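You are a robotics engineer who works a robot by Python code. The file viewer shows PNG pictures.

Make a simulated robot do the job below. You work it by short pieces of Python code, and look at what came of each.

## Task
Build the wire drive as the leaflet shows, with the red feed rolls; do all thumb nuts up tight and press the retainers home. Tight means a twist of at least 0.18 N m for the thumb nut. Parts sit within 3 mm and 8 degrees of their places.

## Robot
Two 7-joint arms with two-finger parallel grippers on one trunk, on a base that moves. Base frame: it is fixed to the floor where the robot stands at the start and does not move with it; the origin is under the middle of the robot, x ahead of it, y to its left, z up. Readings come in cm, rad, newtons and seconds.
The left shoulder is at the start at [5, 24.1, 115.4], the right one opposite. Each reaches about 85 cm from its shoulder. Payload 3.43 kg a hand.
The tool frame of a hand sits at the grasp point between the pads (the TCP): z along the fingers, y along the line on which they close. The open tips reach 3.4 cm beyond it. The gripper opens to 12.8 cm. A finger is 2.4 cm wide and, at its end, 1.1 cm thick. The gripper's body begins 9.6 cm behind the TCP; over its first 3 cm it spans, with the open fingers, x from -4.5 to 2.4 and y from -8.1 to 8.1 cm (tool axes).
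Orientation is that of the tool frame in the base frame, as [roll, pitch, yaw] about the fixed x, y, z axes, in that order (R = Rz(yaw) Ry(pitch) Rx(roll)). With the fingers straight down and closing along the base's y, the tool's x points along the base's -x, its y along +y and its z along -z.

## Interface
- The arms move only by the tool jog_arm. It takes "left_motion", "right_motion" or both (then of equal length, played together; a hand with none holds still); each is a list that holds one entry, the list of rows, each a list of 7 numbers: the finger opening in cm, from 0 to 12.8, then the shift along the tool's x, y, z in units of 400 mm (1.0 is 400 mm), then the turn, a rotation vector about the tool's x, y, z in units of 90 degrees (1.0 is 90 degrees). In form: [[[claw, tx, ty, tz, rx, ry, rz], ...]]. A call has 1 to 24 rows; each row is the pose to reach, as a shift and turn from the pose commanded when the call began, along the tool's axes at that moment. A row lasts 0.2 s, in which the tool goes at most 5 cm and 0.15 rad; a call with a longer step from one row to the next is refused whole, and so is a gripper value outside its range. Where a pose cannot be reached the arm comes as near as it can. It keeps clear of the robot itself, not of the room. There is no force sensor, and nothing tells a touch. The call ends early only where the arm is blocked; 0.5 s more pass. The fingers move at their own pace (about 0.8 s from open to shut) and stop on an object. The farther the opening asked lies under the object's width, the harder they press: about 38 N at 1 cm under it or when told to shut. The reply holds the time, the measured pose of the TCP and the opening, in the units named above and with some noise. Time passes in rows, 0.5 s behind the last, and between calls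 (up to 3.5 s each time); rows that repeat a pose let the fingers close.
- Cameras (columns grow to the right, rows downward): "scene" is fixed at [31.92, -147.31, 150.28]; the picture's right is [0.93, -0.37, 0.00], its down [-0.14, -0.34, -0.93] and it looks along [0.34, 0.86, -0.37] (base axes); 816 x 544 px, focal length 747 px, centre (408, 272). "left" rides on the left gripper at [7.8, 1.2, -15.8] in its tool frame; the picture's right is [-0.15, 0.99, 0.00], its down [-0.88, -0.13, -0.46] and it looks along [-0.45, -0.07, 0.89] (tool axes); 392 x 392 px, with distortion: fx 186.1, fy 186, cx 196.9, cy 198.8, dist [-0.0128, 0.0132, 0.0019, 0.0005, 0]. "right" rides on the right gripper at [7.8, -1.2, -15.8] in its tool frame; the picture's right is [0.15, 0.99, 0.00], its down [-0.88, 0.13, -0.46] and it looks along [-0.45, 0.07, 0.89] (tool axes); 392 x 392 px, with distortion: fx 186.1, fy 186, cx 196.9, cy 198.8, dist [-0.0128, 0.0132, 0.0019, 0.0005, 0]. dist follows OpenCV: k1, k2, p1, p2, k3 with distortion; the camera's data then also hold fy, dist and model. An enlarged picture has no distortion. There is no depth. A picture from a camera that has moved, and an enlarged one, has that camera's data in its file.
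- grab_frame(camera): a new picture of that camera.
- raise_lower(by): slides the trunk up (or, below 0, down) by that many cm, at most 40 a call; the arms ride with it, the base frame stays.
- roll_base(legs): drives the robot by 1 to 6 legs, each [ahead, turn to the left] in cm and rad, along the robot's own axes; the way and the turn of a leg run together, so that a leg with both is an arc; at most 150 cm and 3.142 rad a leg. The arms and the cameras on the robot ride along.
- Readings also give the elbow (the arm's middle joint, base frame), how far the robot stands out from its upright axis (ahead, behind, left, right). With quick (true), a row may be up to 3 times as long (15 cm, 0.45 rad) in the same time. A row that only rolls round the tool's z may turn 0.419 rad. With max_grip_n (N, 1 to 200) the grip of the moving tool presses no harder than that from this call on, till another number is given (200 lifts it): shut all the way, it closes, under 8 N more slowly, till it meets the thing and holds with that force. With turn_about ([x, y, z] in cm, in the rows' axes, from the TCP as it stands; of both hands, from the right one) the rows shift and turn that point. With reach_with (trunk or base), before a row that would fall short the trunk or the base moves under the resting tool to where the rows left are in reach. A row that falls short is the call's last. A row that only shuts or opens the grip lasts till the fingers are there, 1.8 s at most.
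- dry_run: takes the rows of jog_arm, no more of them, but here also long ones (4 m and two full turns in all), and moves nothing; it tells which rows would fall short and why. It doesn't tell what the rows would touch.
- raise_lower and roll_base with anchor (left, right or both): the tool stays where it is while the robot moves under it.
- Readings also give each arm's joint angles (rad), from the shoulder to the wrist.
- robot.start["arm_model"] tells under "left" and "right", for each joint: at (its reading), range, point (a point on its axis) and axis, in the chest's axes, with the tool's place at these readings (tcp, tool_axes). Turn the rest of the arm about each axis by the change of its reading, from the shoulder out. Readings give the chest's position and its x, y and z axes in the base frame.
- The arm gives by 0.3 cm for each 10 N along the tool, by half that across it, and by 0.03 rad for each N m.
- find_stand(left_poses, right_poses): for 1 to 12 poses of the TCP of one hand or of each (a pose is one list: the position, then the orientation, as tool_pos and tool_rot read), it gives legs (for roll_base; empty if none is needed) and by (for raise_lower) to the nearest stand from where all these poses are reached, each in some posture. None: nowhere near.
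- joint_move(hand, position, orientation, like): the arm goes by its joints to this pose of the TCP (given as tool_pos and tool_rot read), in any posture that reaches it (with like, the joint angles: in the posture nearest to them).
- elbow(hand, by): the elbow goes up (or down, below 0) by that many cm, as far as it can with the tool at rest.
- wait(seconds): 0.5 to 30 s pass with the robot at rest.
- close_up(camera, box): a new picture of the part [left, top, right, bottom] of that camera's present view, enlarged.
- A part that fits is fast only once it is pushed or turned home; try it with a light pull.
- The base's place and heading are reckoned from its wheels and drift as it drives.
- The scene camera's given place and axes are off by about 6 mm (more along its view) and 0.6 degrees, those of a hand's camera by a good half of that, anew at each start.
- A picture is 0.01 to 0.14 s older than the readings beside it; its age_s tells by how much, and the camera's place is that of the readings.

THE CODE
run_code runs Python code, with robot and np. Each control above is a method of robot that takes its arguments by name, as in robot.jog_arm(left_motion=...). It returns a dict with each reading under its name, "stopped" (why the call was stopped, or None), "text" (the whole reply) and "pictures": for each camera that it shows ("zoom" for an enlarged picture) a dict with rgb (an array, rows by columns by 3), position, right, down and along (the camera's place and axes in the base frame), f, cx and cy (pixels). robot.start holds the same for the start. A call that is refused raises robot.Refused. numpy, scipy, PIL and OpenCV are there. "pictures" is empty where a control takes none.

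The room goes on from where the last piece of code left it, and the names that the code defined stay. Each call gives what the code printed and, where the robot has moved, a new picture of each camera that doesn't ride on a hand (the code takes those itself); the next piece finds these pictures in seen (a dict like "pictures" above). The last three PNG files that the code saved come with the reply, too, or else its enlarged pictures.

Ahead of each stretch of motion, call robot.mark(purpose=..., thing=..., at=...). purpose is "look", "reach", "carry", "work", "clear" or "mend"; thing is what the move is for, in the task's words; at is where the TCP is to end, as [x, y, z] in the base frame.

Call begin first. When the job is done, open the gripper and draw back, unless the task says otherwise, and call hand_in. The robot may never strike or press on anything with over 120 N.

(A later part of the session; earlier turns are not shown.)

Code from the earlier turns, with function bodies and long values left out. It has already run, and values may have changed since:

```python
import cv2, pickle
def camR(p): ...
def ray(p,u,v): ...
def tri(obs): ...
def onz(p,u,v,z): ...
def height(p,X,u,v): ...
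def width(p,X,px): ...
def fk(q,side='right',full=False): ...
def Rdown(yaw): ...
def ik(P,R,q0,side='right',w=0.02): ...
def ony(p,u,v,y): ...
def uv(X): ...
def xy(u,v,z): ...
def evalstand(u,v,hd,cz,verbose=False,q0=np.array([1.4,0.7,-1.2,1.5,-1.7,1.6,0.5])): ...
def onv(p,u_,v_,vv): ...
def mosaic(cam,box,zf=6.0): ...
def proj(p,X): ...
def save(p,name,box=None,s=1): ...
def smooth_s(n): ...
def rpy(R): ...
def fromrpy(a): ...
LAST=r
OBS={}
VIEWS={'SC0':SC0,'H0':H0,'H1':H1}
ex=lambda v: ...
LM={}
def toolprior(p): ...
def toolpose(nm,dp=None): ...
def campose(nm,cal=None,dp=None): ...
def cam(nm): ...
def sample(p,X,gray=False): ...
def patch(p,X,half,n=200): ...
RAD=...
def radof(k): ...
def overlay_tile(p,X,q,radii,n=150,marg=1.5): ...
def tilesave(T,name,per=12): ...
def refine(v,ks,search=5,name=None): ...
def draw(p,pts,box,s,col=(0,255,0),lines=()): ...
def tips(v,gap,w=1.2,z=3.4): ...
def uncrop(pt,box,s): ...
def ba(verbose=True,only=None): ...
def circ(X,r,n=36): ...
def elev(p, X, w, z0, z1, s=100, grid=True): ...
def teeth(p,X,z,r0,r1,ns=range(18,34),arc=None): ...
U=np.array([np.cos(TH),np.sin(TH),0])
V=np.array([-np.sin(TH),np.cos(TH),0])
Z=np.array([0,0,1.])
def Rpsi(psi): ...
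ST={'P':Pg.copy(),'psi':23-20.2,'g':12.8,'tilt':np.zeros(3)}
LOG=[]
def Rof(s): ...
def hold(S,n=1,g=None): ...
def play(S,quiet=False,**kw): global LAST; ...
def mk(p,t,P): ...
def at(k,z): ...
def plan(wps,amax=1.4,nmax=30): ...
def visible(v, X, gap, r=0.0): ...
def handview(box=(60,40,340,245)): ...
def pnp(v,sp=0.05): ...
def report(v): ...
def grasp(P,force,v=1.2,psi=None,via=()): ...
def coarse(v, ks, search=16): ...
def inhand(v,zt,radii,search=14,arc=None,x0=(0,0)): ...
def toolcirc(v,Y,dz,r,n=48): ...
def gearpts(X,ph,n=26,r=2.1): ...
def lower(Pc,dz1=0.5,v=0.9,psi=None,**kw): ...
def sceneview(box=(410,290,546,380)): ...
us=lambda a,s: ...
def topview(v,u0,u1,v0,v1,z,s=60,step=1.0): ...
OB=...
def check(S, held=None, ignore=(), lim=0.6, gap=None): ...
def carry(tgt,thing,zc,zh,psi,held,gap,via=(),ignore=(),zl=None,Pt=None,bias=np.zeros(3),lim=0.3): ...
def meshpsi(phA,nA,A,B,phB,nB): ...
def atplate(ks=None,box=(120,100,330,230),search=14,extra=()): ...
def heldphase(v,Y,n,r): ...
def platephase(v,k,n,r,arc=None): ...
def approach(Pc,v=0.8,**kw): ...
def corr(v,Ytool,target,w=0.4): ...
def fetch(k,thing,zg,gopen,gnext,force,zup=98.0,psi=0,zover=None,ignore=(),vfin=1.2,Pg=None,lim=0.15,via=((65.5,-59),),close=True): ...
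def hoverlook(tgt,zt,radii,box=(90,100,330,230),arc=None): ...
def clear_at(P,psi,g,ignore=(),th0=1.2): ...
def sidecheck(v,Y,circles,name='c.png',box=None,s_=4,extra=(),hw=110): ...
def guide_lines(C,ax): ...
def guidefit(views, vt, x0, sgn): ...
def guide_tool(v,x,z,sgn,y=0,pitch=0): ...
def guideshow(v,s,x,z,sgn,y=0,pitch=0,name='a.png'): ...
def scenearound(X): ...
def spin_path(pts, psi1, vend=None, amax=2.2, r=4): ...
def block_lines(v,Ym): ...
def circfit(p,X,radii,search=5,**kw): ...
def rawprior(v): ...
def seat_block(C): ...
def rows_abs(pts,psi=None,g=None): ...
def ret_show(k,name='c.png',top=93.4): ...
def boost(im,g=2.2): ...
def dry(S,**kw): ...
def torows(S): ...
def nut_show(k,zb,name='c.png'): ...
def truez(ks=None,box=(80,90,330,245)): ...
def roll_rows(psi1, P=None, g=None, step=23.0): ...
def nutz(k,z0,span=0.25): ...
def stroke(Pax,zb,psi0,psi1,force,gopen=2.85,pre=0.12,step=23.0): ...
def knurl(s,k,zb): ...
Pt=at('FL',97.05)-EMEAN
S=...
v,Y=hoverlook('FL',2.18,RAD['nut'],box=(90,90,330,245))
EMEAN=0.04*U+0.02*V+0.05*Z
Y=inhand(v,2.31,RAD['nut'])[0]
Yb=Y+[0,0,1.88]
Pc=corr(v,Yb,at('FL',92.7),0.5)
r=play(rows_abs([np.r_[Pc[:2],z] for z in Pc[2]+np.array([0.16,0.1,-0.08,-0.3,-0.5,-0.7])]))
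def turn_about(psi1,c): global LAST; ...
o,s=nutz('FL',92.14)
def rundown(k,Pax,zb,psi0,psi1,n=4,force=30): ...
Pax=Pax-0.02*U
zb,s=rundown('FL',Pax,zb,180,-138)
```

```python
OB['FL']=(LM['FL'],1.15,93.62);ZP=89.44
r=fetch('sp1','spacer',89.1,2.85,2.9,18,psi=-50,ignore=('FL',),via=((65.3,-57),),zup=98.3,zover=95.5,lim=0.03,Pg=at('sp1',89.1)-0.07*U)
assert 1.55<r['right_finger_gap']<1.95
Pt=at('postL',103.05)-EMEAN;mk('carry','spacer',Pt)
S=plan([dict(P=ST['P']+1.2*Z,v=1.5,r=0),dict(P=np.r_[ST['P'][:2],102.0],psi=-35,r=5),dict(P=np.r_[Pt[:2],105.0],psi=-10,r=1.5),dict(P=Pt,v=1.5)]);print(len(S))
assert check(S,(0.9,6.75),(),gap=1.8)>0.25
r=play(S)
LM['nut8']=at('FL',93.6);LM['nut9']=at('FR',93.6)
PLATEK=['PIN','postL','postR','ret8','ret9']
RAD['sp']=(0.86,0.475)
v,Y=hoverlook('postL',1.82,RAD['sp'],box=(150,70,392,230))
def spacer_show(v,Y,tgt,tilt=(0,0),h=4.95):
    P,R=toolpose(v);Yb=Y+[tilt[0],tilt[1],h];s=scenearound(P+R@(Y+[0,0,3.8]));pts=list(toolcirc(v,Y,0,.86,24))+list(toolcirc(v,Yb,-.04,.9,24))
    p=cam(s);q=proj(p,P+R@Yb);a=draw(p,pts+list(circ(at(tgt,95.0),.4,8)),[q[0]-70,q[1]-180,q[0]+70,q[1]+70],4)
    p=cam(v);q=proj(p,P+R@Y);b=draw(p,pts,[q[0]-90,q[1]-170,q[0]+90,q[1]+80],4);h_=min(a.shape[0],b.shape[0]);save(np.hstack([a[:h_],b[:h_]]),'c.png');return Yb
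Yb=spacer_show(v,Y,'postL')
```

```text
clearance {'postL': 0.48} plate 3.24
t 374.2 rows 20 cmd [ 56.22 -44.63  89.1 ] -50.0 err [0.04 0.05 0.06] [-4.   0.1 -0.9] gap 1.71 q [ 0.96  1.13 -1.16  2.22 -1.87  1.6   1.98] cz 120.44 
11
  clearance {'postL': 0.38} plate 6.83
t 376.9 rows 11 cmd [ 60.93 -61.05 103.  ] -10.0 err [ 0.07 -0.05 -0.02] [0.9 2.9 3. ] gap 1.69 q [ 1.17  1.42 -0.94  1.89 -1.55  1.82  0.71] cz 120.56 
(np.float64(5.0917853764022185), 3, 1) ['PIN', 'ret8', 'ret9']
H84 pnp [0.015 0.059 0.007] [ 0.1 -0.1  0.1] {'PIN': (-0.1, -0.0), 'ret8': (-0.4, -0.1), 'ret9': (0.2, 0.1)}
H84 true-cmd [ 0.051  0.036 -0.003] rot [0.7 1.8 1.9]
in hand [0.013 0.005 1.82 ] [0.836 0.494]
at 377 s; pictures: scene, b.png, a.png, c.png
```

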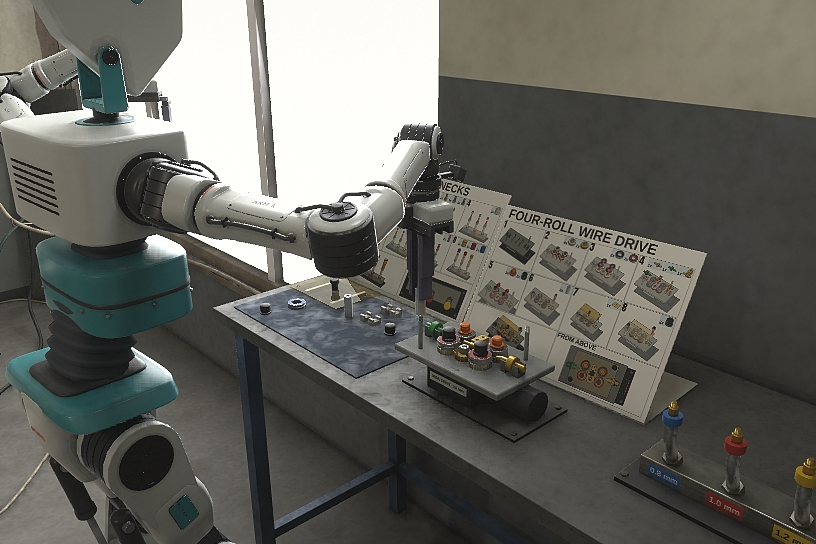

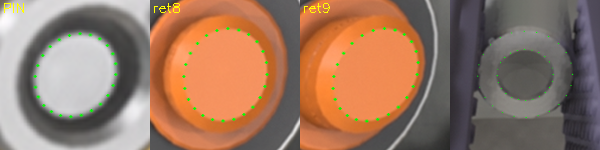

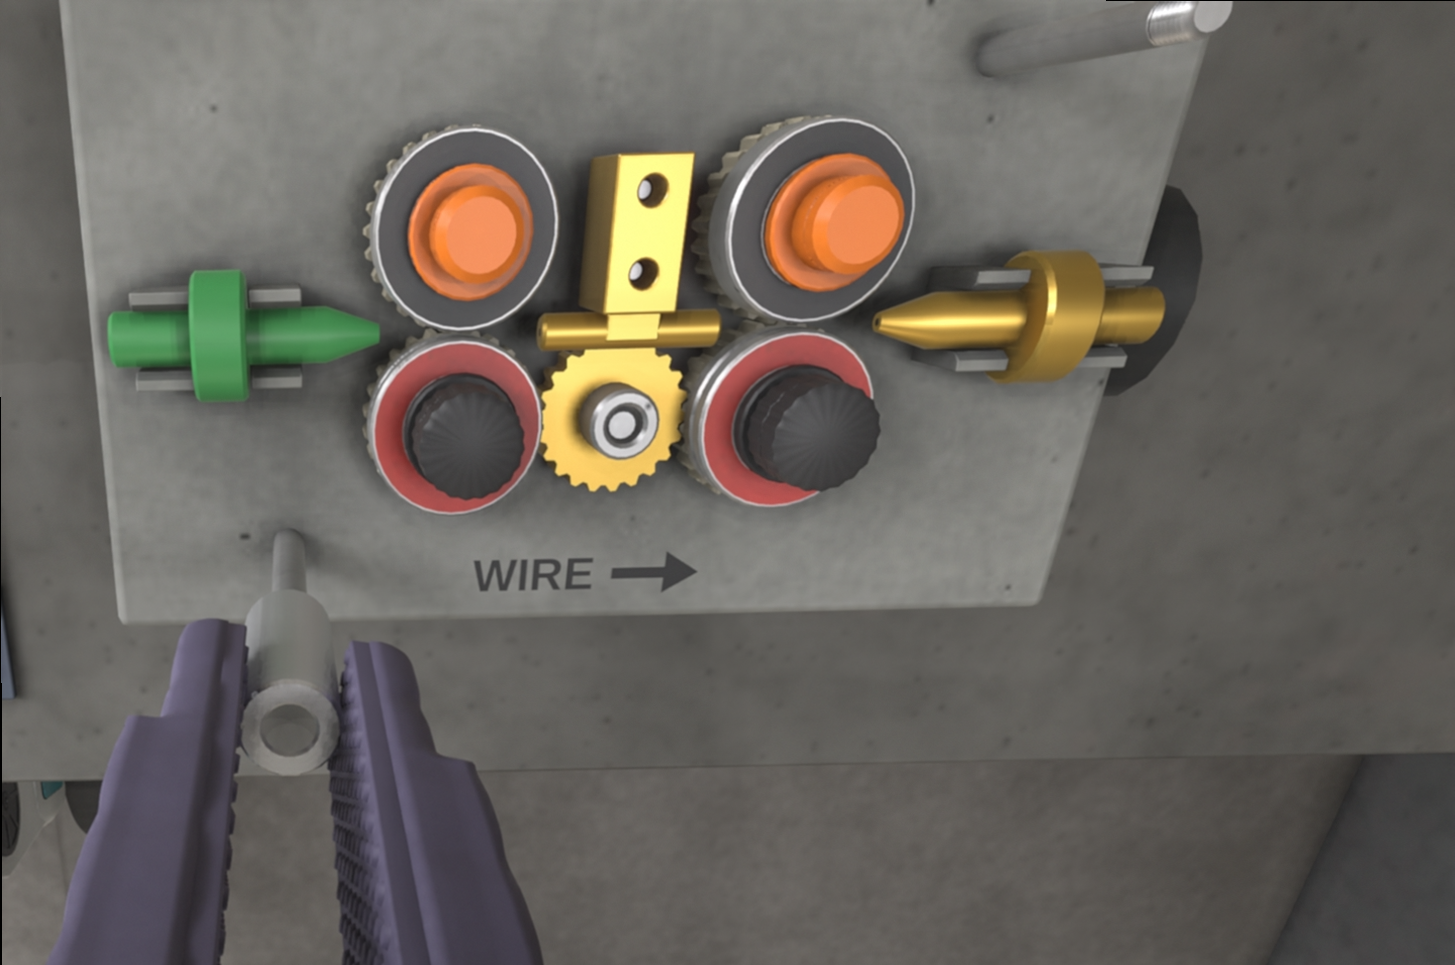

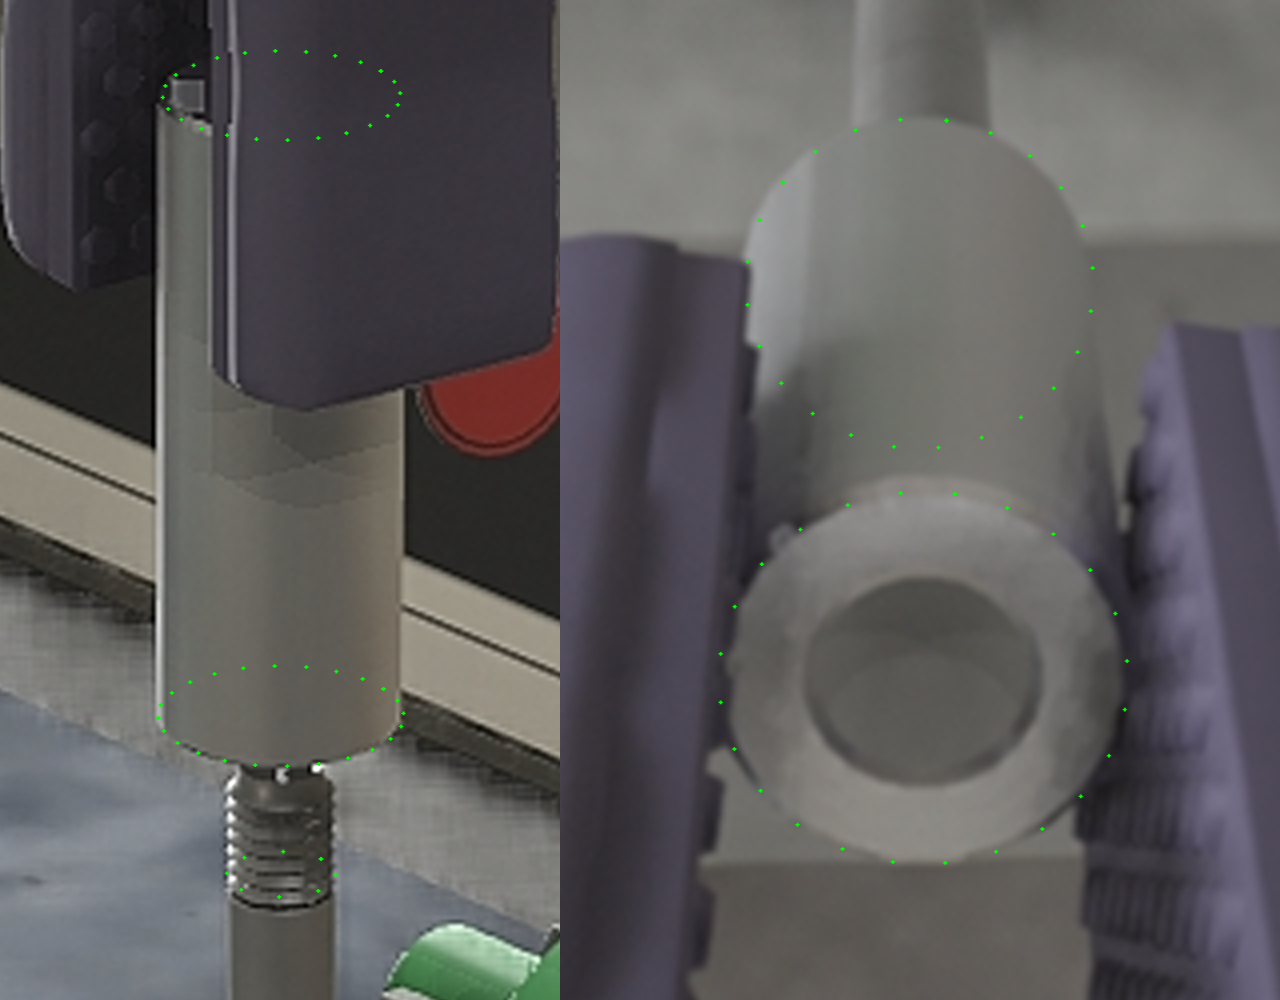

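```python
def slide_on(v,Yb,tgt,zend,vv=0.9):
    Pc=corr(v,Yb,LM[tgt],0.5);print(uv(Pc),'now',uv(ST['P']))
    r=play(rows_abs([np.r_[Pc[:2],z] for z in Pc[2]+np.array([0.25,0.08,-0.12,-0.35,-0.6])]))
    assert LOG[-1][1][2]<0.35
    return play(plan([dict(P=np.r_[Pc[:2],Pc[2]-(LM[tgt][2]-zend)],v=vv)],amax=.5))
r=slide_on(v,Yb,'postL',ZP)
def sp_show(k,name='c.png'):
    s=scenearound(at(k,92.5));p=cam(s);q=proj(p,at(k,92.5));im=draw(p,list(circ(at(k,ZP+4.95),.86,24))+list(circ(at(k,ZP+.04),.9,24)),[q[0]-90,q[1]-140,q[0]+90,q[1]+130],3.5);save(im,name)
sp_show('postL')
```

```text
[ 60.928 -61.051 102.628] now [ 60.933 -61.046 103.   ]
t 378.2 rows 5 cmd [ 60.93 -61.05 102.03] -10.0 err [-0.01  0.07  0.06] [0.9 2.9 1. ] gap 1.69 q [ 1.15  1.43 -0.95  1.9  -1.56  1.79  0.71] cz 120.56 
t 380.2 rows 9 cmd [ 60.93 -61.05  96.19] -10.0 err [-0.01 -0.01  0.05] [0.9 2.9 1. ] gap 1.69 q [ 1.03  1.45 -1.01  1.92 -1.62  1.62  0.7 ] cz 120.56
at 380 s; pictures: scene, c.png
```

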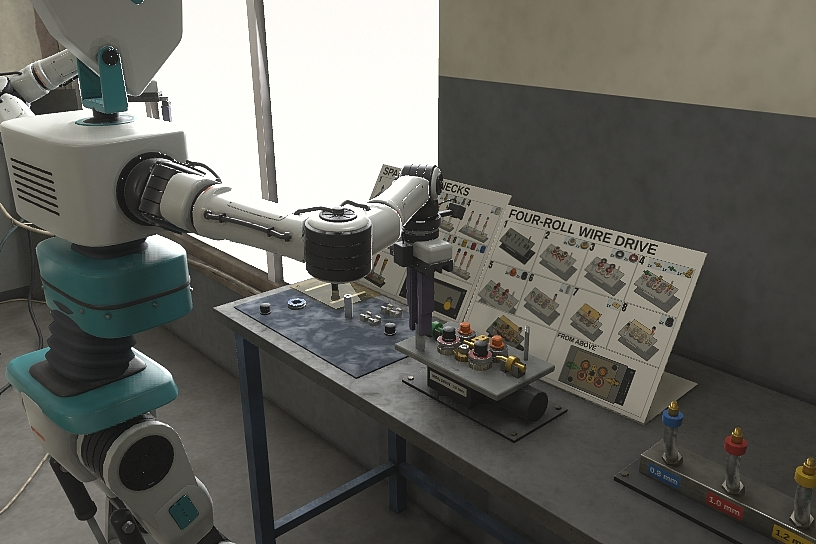

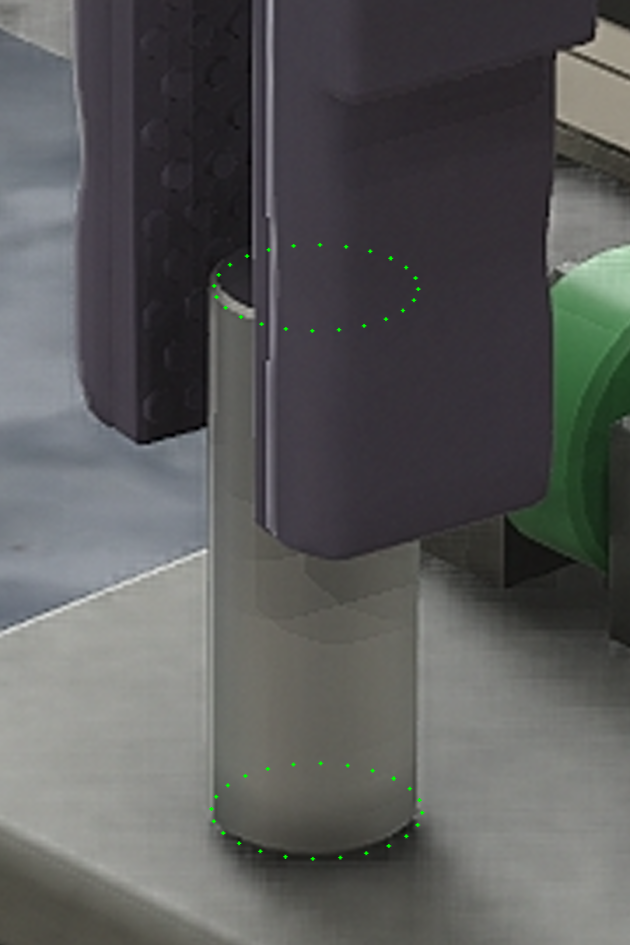

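```python
OB['spL']=(LM['postL'],.9,94.4)
r=fetch('sp0','spacer',89.1,2.7,2.9,18,psi=0,ignore=('spL',),via=(),zup=101.5,zover=95.5,lim=0.03,Pg=at('sp0',89.1)-0.04*U)
assert 1.55<r['right_finger_gap']<1.95
vc=handview((0,0,230,200));save(VIEWS[vc],'d.png')
Pt=at('postR',103.05)-EMEAN;mk('carry','spacer',Pt)
S=plan([dict(P=ST['P']+1.2*Z,v=1.5,r=0),dict(P=np.r_[ST['P'][:2],97.0],r=5),dict(P=xy(71,-56,103.5),r=4),dict(P=np.r_[Pt[:2],104.8],r=1.5),dict(P=Pt,v=1.5)]);print(len(S))
assert check(S,(0.9,6.75),(),gap=1.8)>0.25
r=play(S)
v,T=atplate(box=(20,120,250,245),extra=('postR',));pnp(v);report(v);OBS.pop(v)
Y,t,rs=inhand(v,1.82,RAD['sp']);print(Y,rs);tilesave(T+[cv2.resize(t,(150,150))],'b.png')
Yb=spacer_show(v,Y,'postR')
```

```text
clearance {'postL': 0.51} plate 3.67
t 385.6 rows 17 cmd [ 69.31 -28.77  89.1 ] 0.0 err [-0.04 -0.19  0.01] [ 1.6 -2.  -1.6] gap 1.67 q [ 1.21  0.48 -1.31  1.56 -1.89  1.64  1.1 ] cz 120.71 
17
  clearance {'postR': 0.38} plate 6.09
t 389.6 rows 17 cmd [ 71.35 -76.63 103.  ] 0.0 err [ 0.04 -0.01 -0.15] [ 1.6 -2.  -1.6] gap 1.67 q [ 1.47  1.16 -1.16  0.98 -1.78  1.81 -0.13] cz 120.57 
(np.float64(4.069004156850412), 2, -1) ['PIN', 'postL', 'ret8']
H88 pnp [ 0.019 -0.001  0.049] [ 0.3  0.3 -0.2] {'PIN': (-0.2, 0.4), 'postL': (-0.6, 1.1), 'ret8': (0.6, -1.1)}
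H88 true-cmd [ 0.038 -0.008 -0.026] rot [ 2.3 -0.7 -0.8]
[ 0.041 -0.001  1.82 ] [0.847 0.488]
at 390 s; pictures: scene, d.png, b.png, c.png
```

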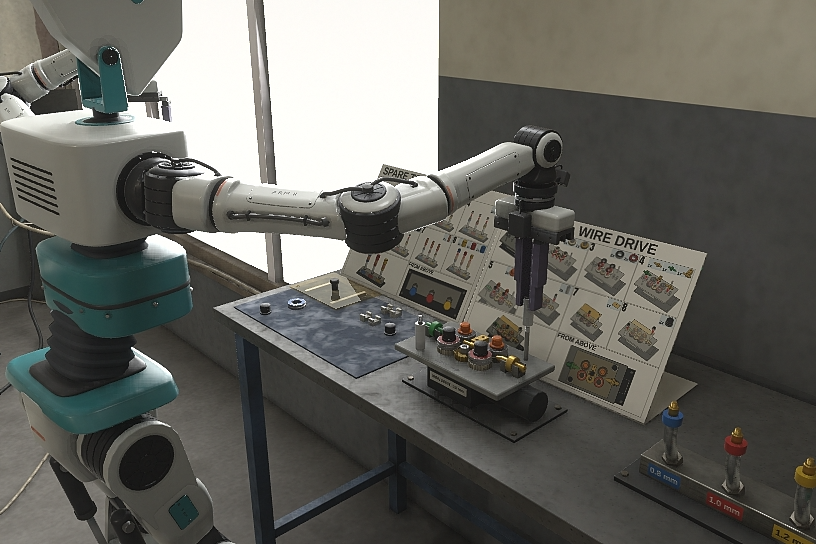

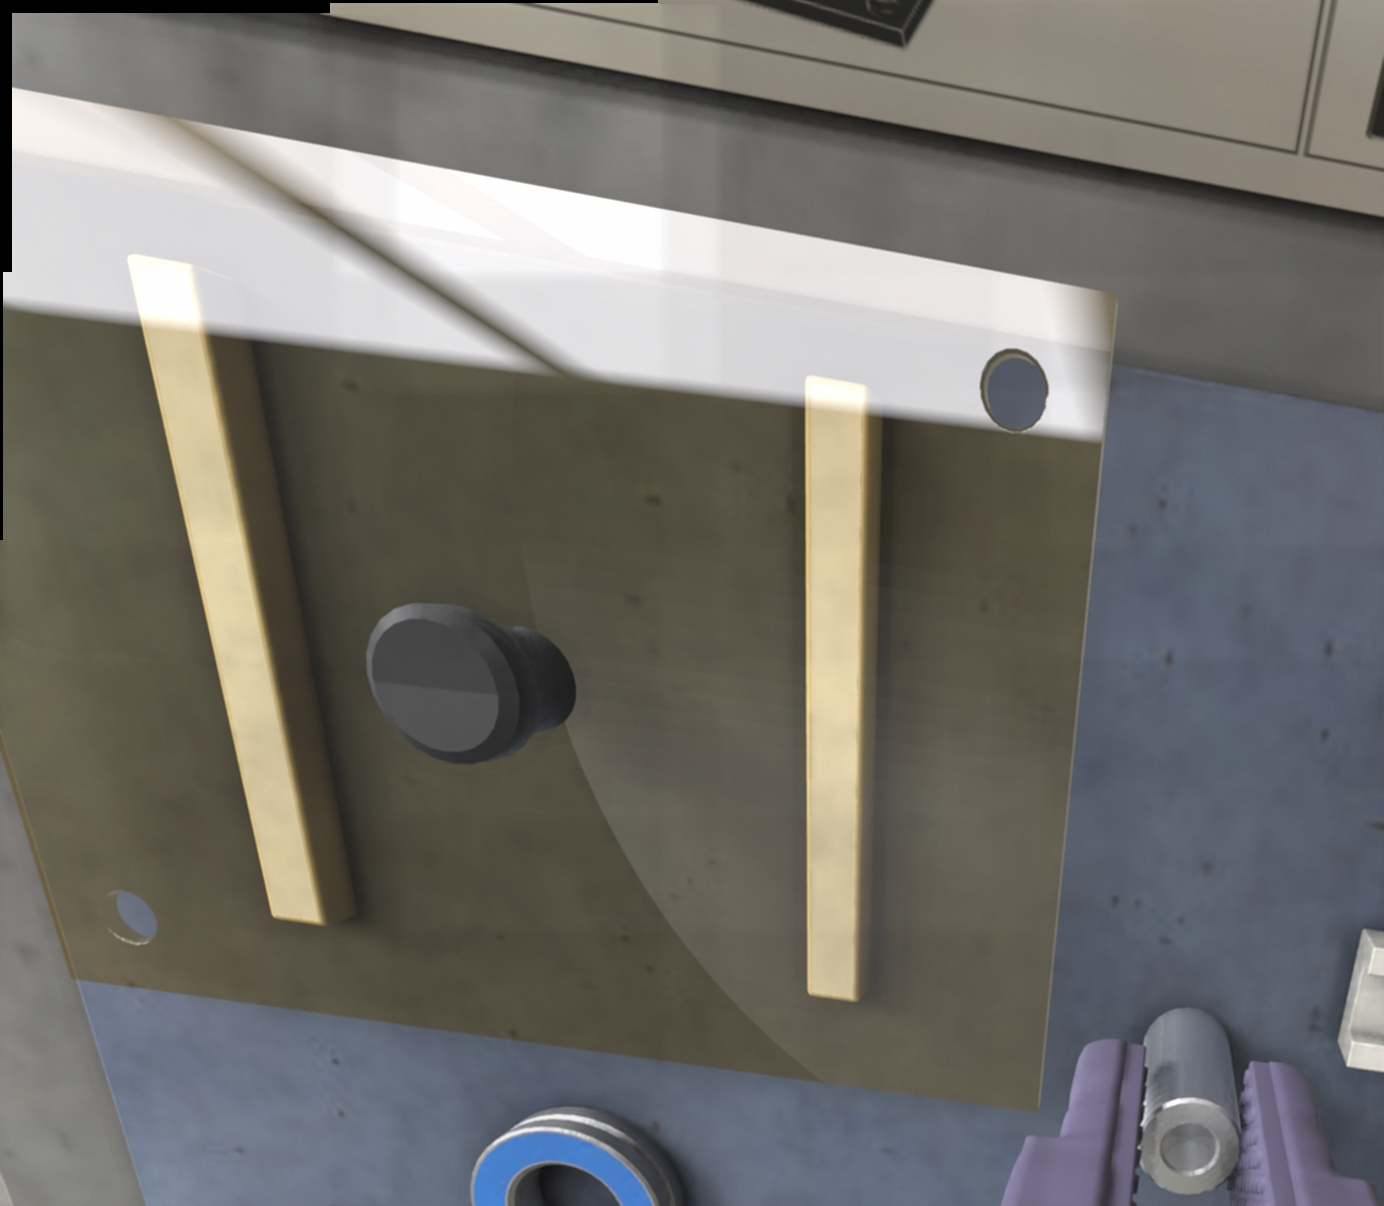

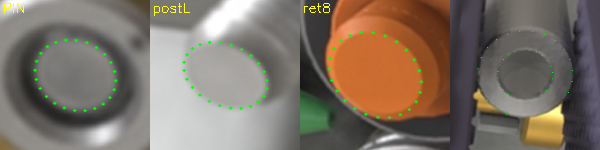

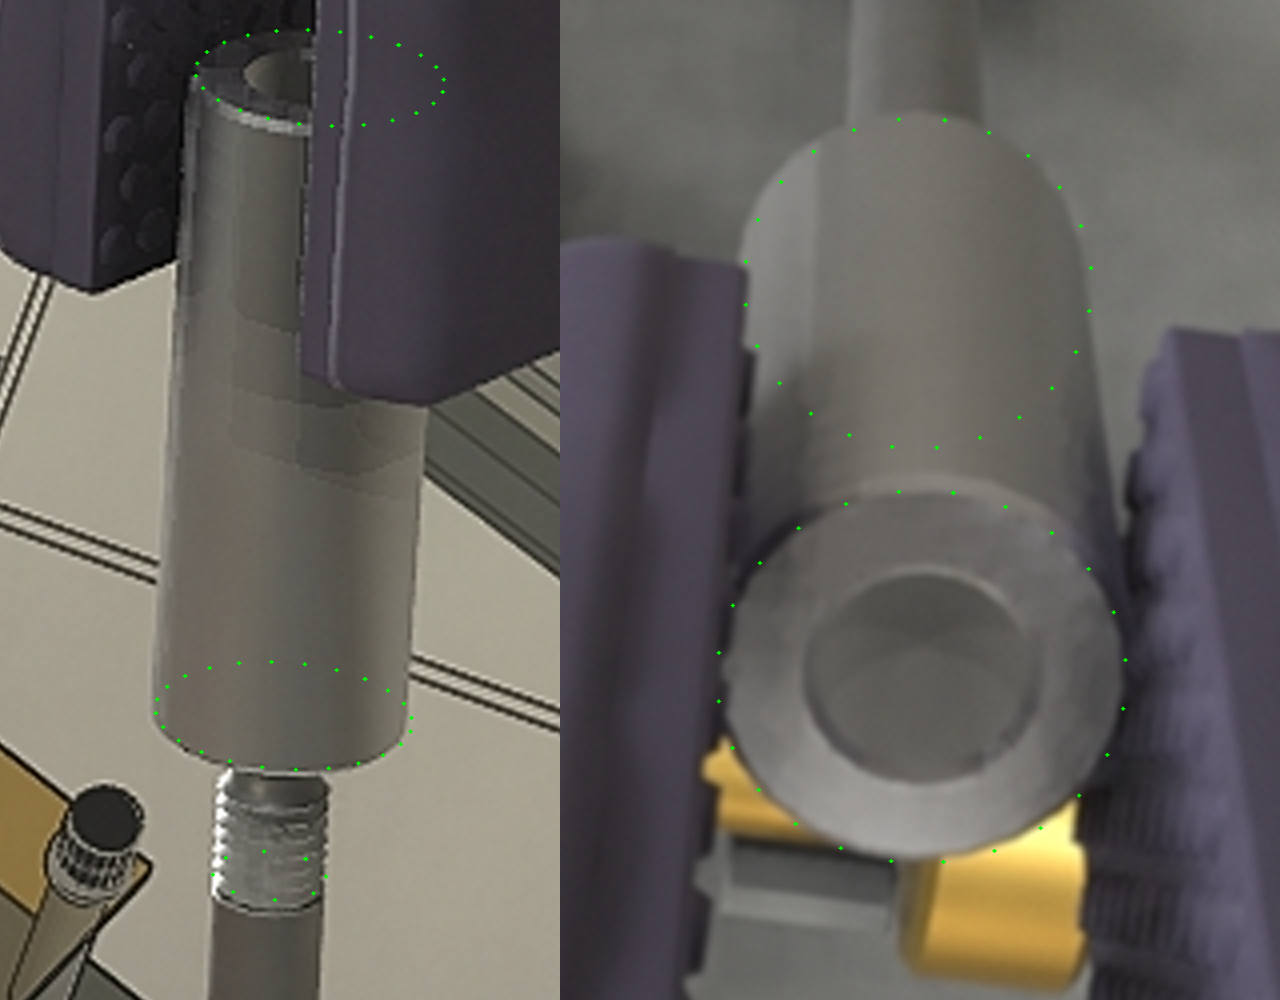

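```python
r=slide_on(v,Yb+[0,-0.02,0],'postR',ZP);sp_show('postR');OB['spR']=(LM['postR'],.9,94.4)
for nm,ob in dict(holeR=[(vc,1014,390),('H1',*us((449,65),.75))],holeL=[(vc,131,917),('SC0',406,97)],knob=[(vc,436,684),('H1',*us((118,201),.75)),('SC0',628,58)],cR=[(vc,1039,1110),('SC0',637,233)],cL=[(vc,74,979),('SC0',358,100)]).items():
    X,e=tri([(cam(n),a,b) for n,a,b in ob]);print(nm,uv(X).round(2),e.round(3))
save(boost(elev(cam('SC0'),LM['knob'],1.8,82.8,87,200),1.5),'b.png')
save(topview(vc,66,83,-28,-6,83.75,60,1),'a.png')
```

```text
[ 71.304 -76.651 102.642] now [ 71.348 -76.629 103.   ]
t 390.9 rows 5 cmd [ 71.3  -76.65 102.04] 0.0 err [ 0.05 -0.03  0.02] [ 1.6 -2.  -1.6] gap 1.67 q [ 1.44  1.17 -1.16  1.   -1.77  1.78 -0.13] cz 120.57 
t 392.9 rows 9 cmd [ 71.3  -76.65  96.2 ] 0.0 err [ 0.08 -0.1   0.09] [ 1.6 -2.  -1.6] gap 1.67 q [ 1.31  1.18 -1.18  1.01 -1.73  1.65 -0.12] cz 120.57 
holeR [ 79.85 -24.58  83.69] [0.007 0.007]
holeL [69.44 -9.05 83.71] [0.044 0.044]
knob [ 74.67 -16.78  86.23] [0.004 0.016 0.013]
cR [ 68.11 -26.    83.72] [0.025 0.025]
cL [68.05 -7.64 83.6 ] [0.026 0.026]
at 393 s; pictures: scene, c.png, b.png, a.png
```

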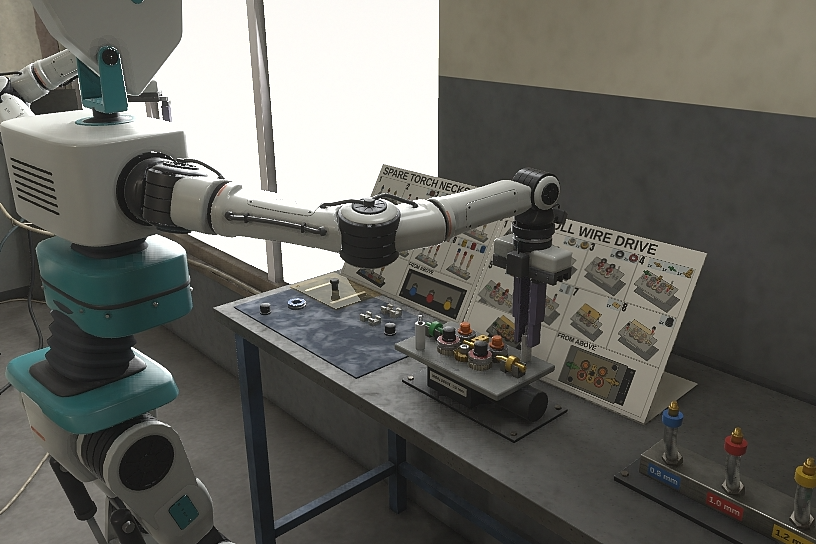

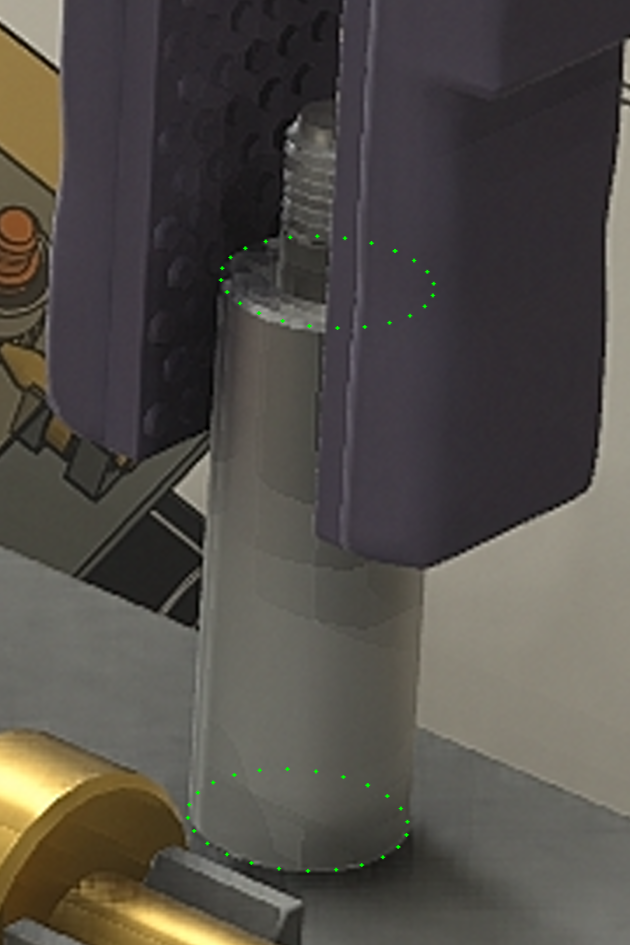

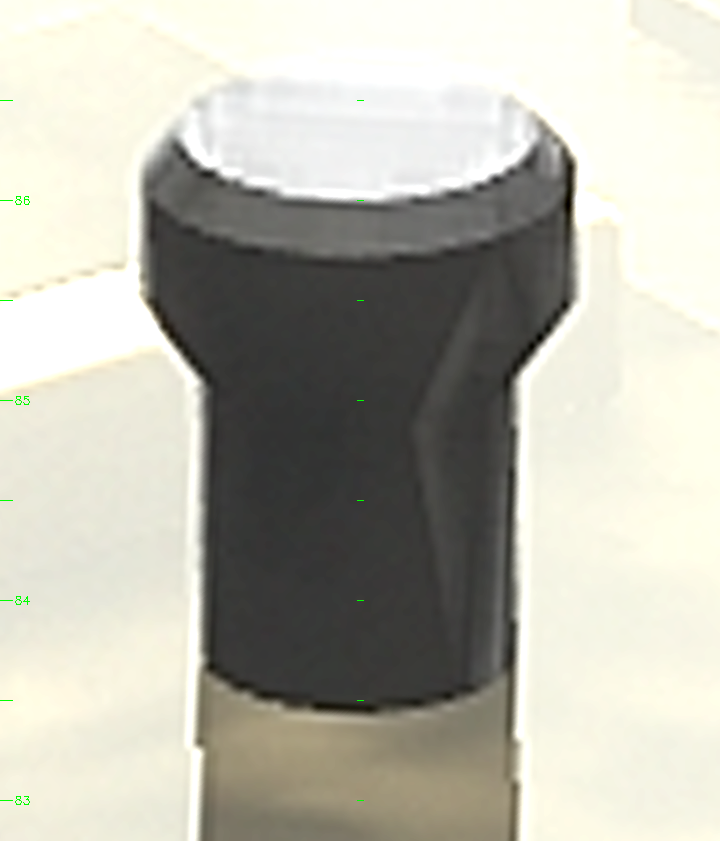

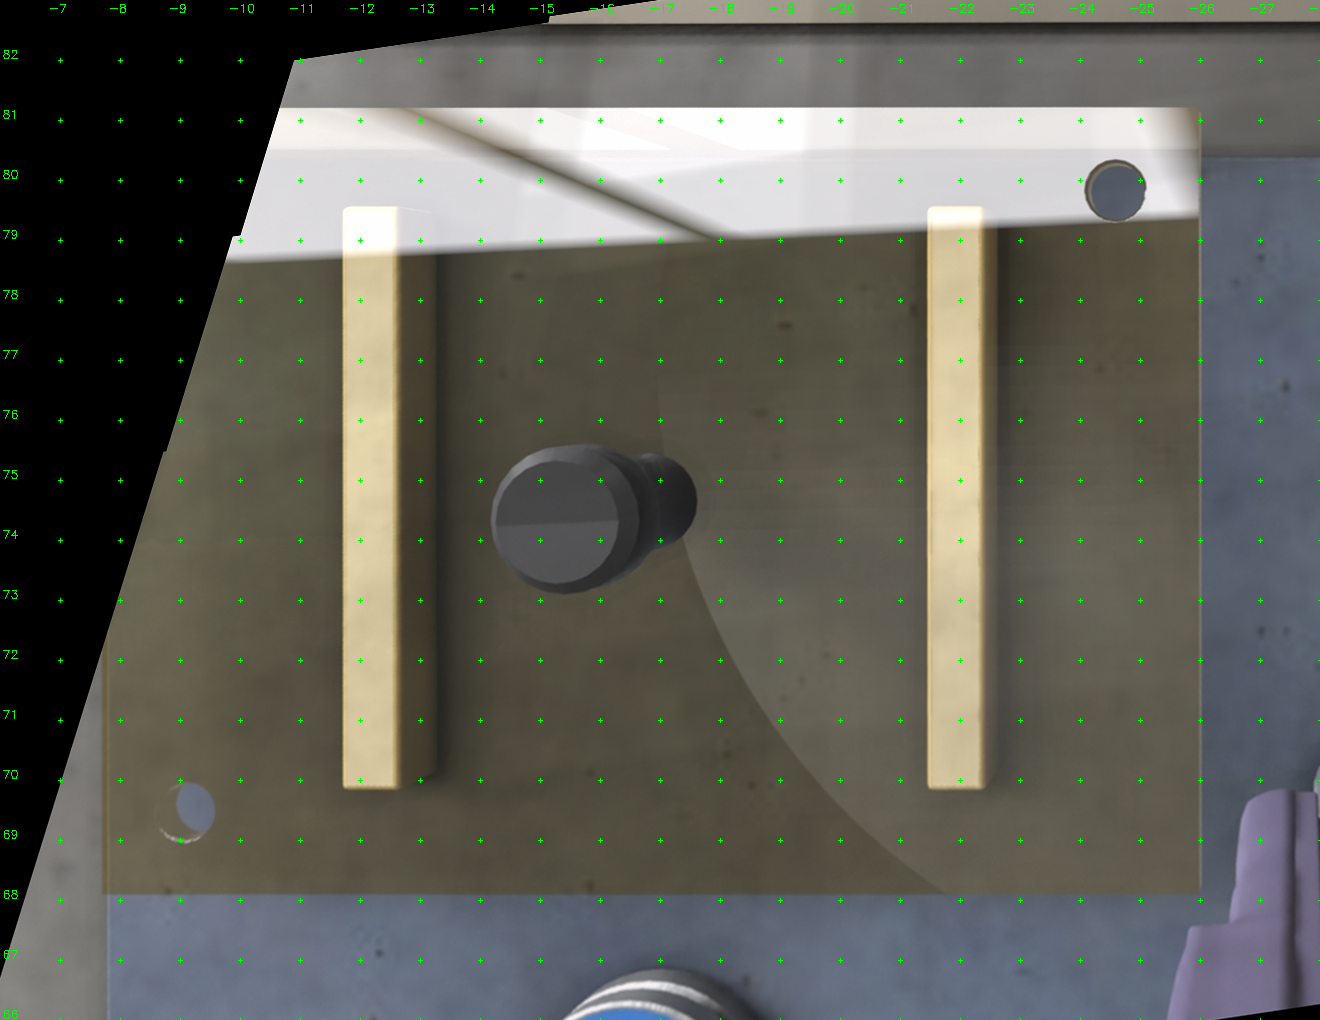

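```python
LM['knob']=xy(74.66,-16.79,86.26);OB['knob']=(LM['knob'],1.1,86.3)
r=fetch('knob','cover',88.0,2.7,3.3,38,psi=0,ignore=('spR',),via=(),zup=101.5,zover=95.0,lim=0.03,Pg=at('knob',88.0)-0.04*U)
assert 1.9<r['right_finger_gap']<2.35
LM['cov']=(LM['postL']+LM['postR'])/2
for k in list(OB):
    if k.startswith('cover'): OB.pop(k)
Pt=at('cov',101.0)-EMEAN;mk('carry','cover',Pt)
S=plan([dict(P=ST['P']+1.5*Z,v=1.0,r=0),dict(P=xy(73.5,-17.5,97),v=3,r=5),dict(P=xy(69,-40,103),v=3.8,r=6),dict(P=np.r_[Pt[:2],103],v=3.8,r=1.5),dict(P=Pt,v=1.2)],amax=1.1);print(len(S))
assert check(S,(11.3,4.65),('blue','nut0','nut1','cradle00','cradle10','cradle01','cradle11'),gap=2.2)>0.3
r=play(S)
v=handview((50,70,350,245));save(VIEWS[v],'a.png')
s=sceneview((395,285,560,375));save(VIEWS[s],'b.png',s=1.6)
```

```text
clearance {'postR': 0.54} plate 5.87
t 398.8 rows 23 cmd [ 74.62 -16.79  88.  ] 0.0 err [0.09 0.05 0.14] [-0.6  3.   5.4] gap 2.09 q [ 1.31  0.01 -1.4   0.92 -1.88  1.55  0.96] cz 120.55 
22
  clearance {'postR': 0.43, 'postL': 0.43} plate 7.18
t 403.5 rows 22 cmd [ 66.14 -68.84 100.95] 0.0 err [ 0.16 -0.03 -0.08] [-0.6  5.   5.4] gap 2.09 q [ 1.37  1.36 -1.2   1.52 -1.62  1.75  0.22] cz 120.41
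at 404 s; pictures: scene, a.png, b.png
```

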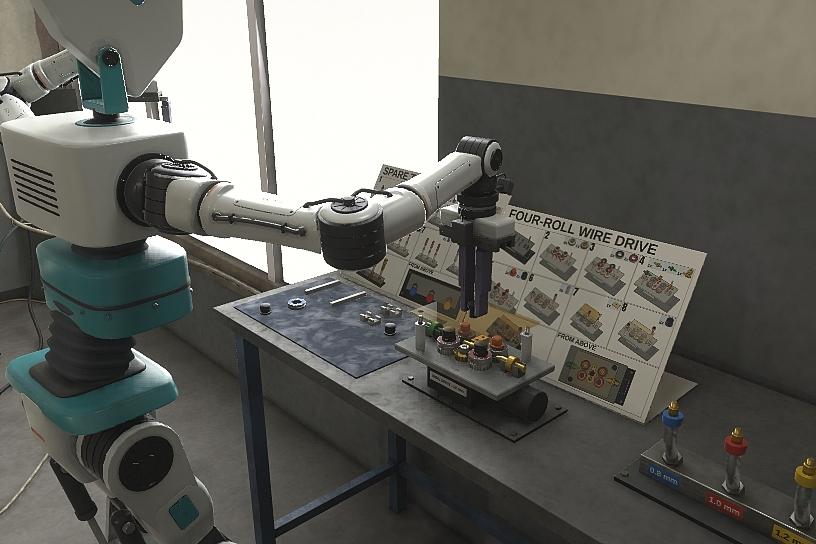

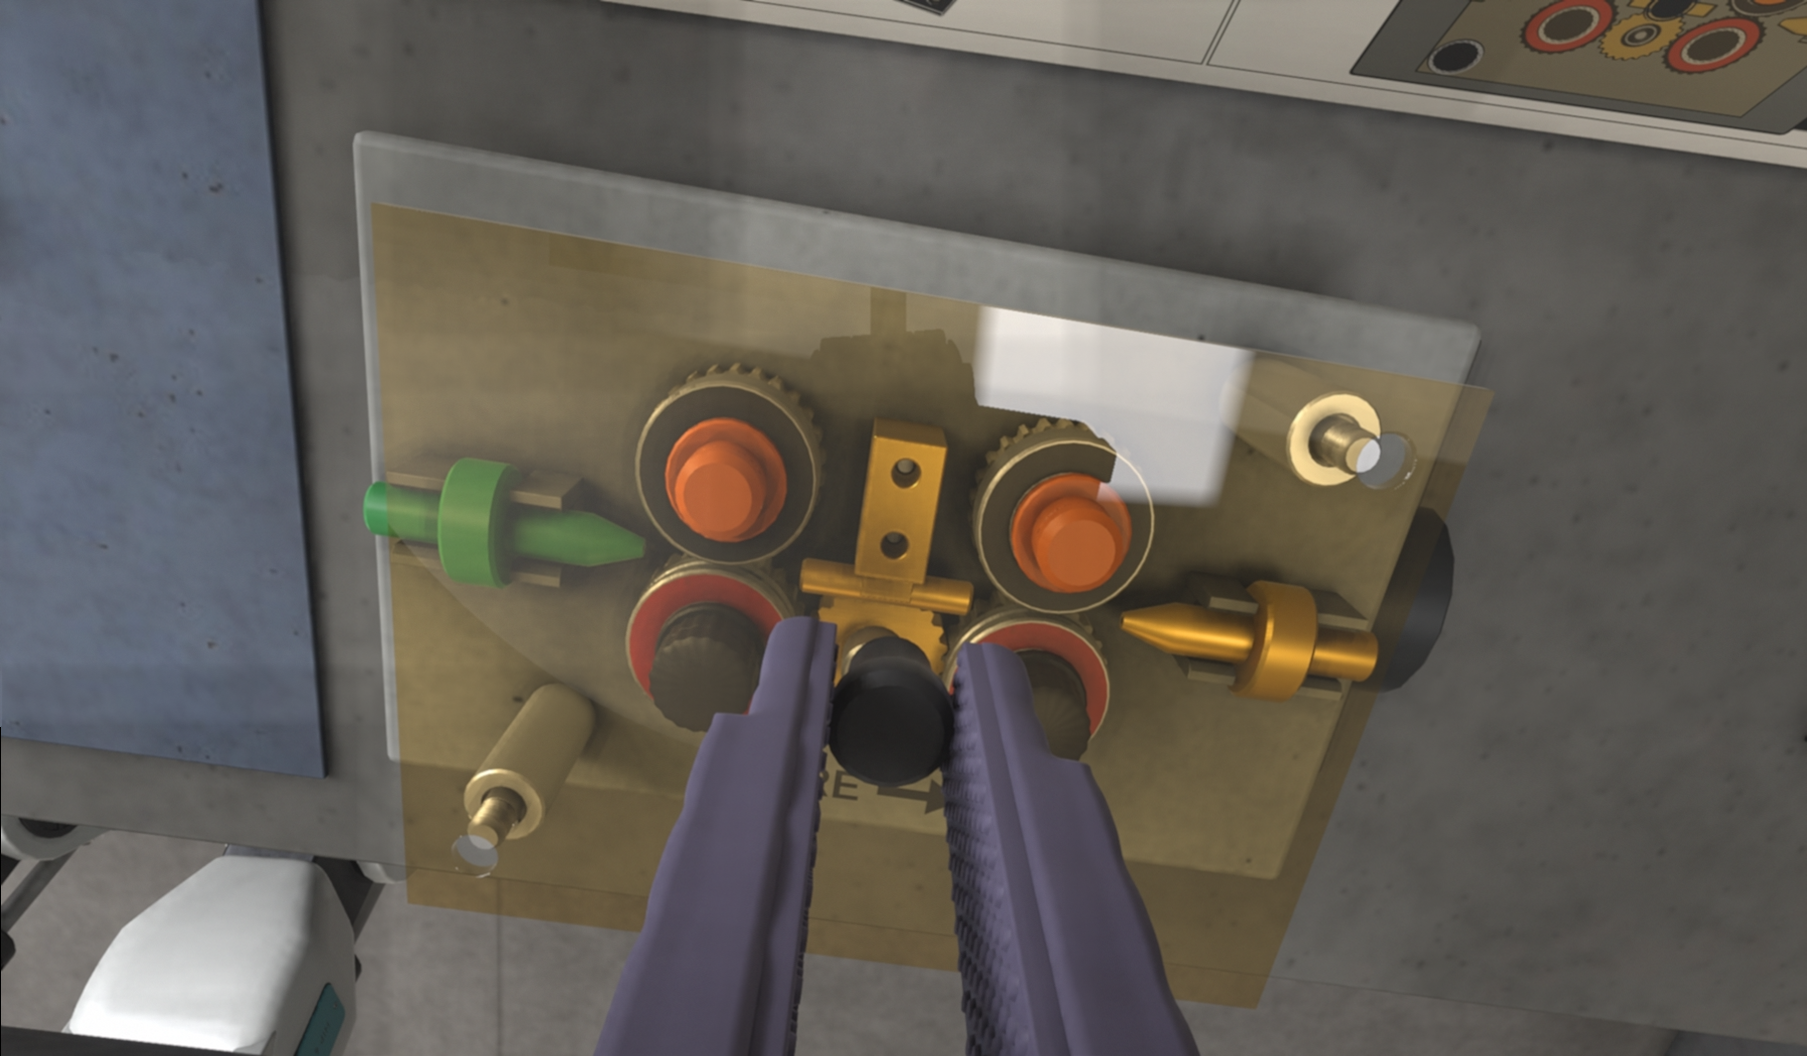

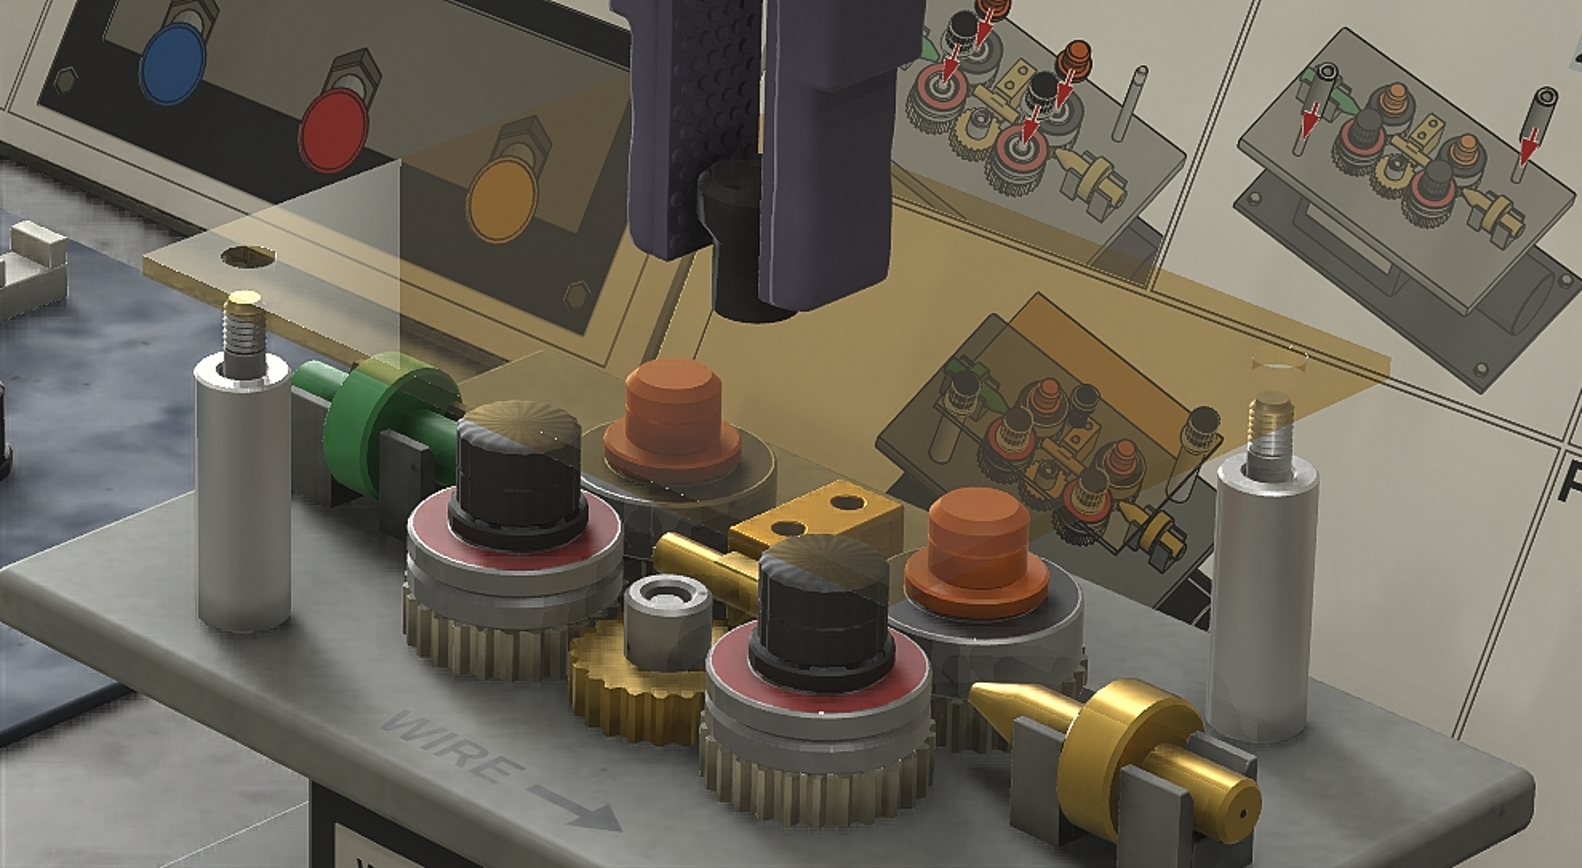

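```python
ks=['postL','postR','ret8','ret9'];print(coarse(v,ks,10));T,o=refine(v,ks,search=3);pnp(v);report(v);OBS.pop(v)
H={}
for k,ph,ps in (('postL',(475,856),(248,256)),('postR',(1387,461),(1279,358))):
    ps=us(ps,1.6);X,e=tri([(cam(v),*ph),(cam(s),*ps)])
    ob=[]
    for n,pp in ((v,ph),(s,ps)):
        p=cam(n);X0=onz(p,*pp,X[2]);q_,rs,sc_=circfit(p,X0,(0.5,),2,rtol=0.03);ob.append((p,*q_));T.append(overlay_tile(p,X0,q_,rs));print(rs)
    X2,e2=tri(ob);H[k]=X2;print(k,'clicked',uv(X-LM[k]).round(3),e.round(3),'fitted',uv(X2-LM[k]).round(3),e2.round(3))
save(cv2.resize(np.hstack(T),None,fx=1.5,fy=1.5),'b.png')
dh=H['postR']-H['postL'];dp=LM['postR']-LM['postL'];print('turn needed',np.degrees(np.arctan2(dp[1],dp[0])-np.arctan2(dh[1],dh[0])),np.linalg.norm(dh),np.linalg.norm(dp))
```

```text
(np.float64(3.467711172125091), -2, 0)
H91 pnp [ 0.023 -0.028  0.068] [-0.  -0.1  0.1] {'postL': (0.1, 0.4), 'postR': (0.3, -0.1), 'ret8': (-0.3, -0.3), 'ret9': (0.1, 0.2)}
H91 true-cmd [ 0.101 -0.044  0.028] rot [-1.5  4.5  4.9]
[0.49]
[0.498]
postL clicked [ 0.023 -0.09   0.822] [0.018 0.018] fitted [ 0.022 -0.072  0.806] [0.01 0.01]
[0.505]
[0.491]
postR clicked [ 0.052 -0.083  0.779] [0.021 0.021] fitted [ 0.063 -0.076  0.792] [0.014 0.014]
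turn needed -0.09836781862749266 18.768872559470637 18.74322055963302
at 404 s; pictures: b.png
```

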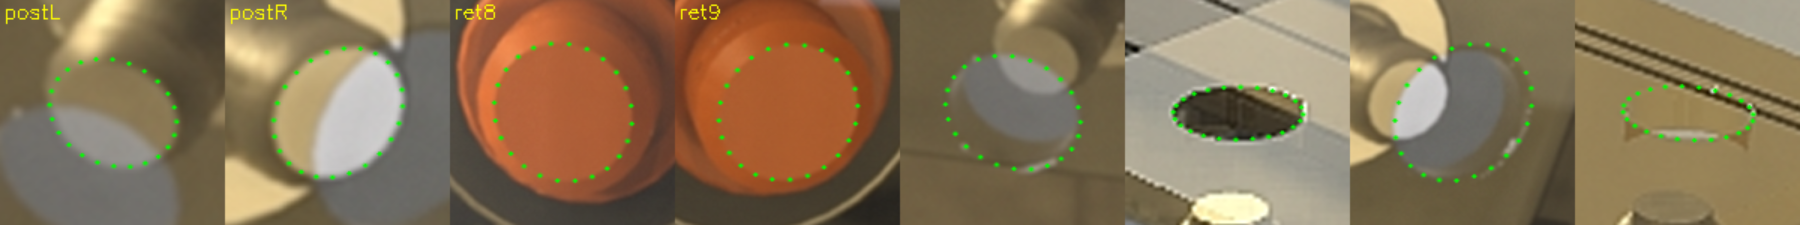

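```python
P1=ST['P']-0.015*U+0.05*V;z0=ST['P'][2]
r=play(rows_abs([P1-d*Z for d in (0.15,0.32,0.5,0.7,0.95)],psi=-0.05))
assert LOG[-1][1][2]<0.3
r=play(rows_abs([P1-d*Z for d in (1.3,1.6,1.82,1.95)]))
s=sceneview((395,285,560,375));p=cam(s)
save(draw(p,[a for k in ('postL','postR') for a in circ(at(k,94.79),.5,16)],[0,50,990,500],1.7),'b.png')
```

```text
t 404.8 rows 5 cmd [ 66.13 -68.79 100.  ] -0.0 err [ 0.21 -0.01  0.05] [-0.6  5.   6.3] gap 2.09 q [ 1.35  1.36 -1.21  1.52 -1.62  1.72  0.23] cz 120.41 
t 405.8 rows 4 cmd [ 66.13 -68.79  99.  ] -0.0 err [0.15 0.08 0.17] [-2.6  5.   6.3] gap 2.09 q [ 1.33  1.36 -1.22  1.53 -1.63  1.7   0.23] cz 120.41
at 406 s; pictures: scene, b.png
```

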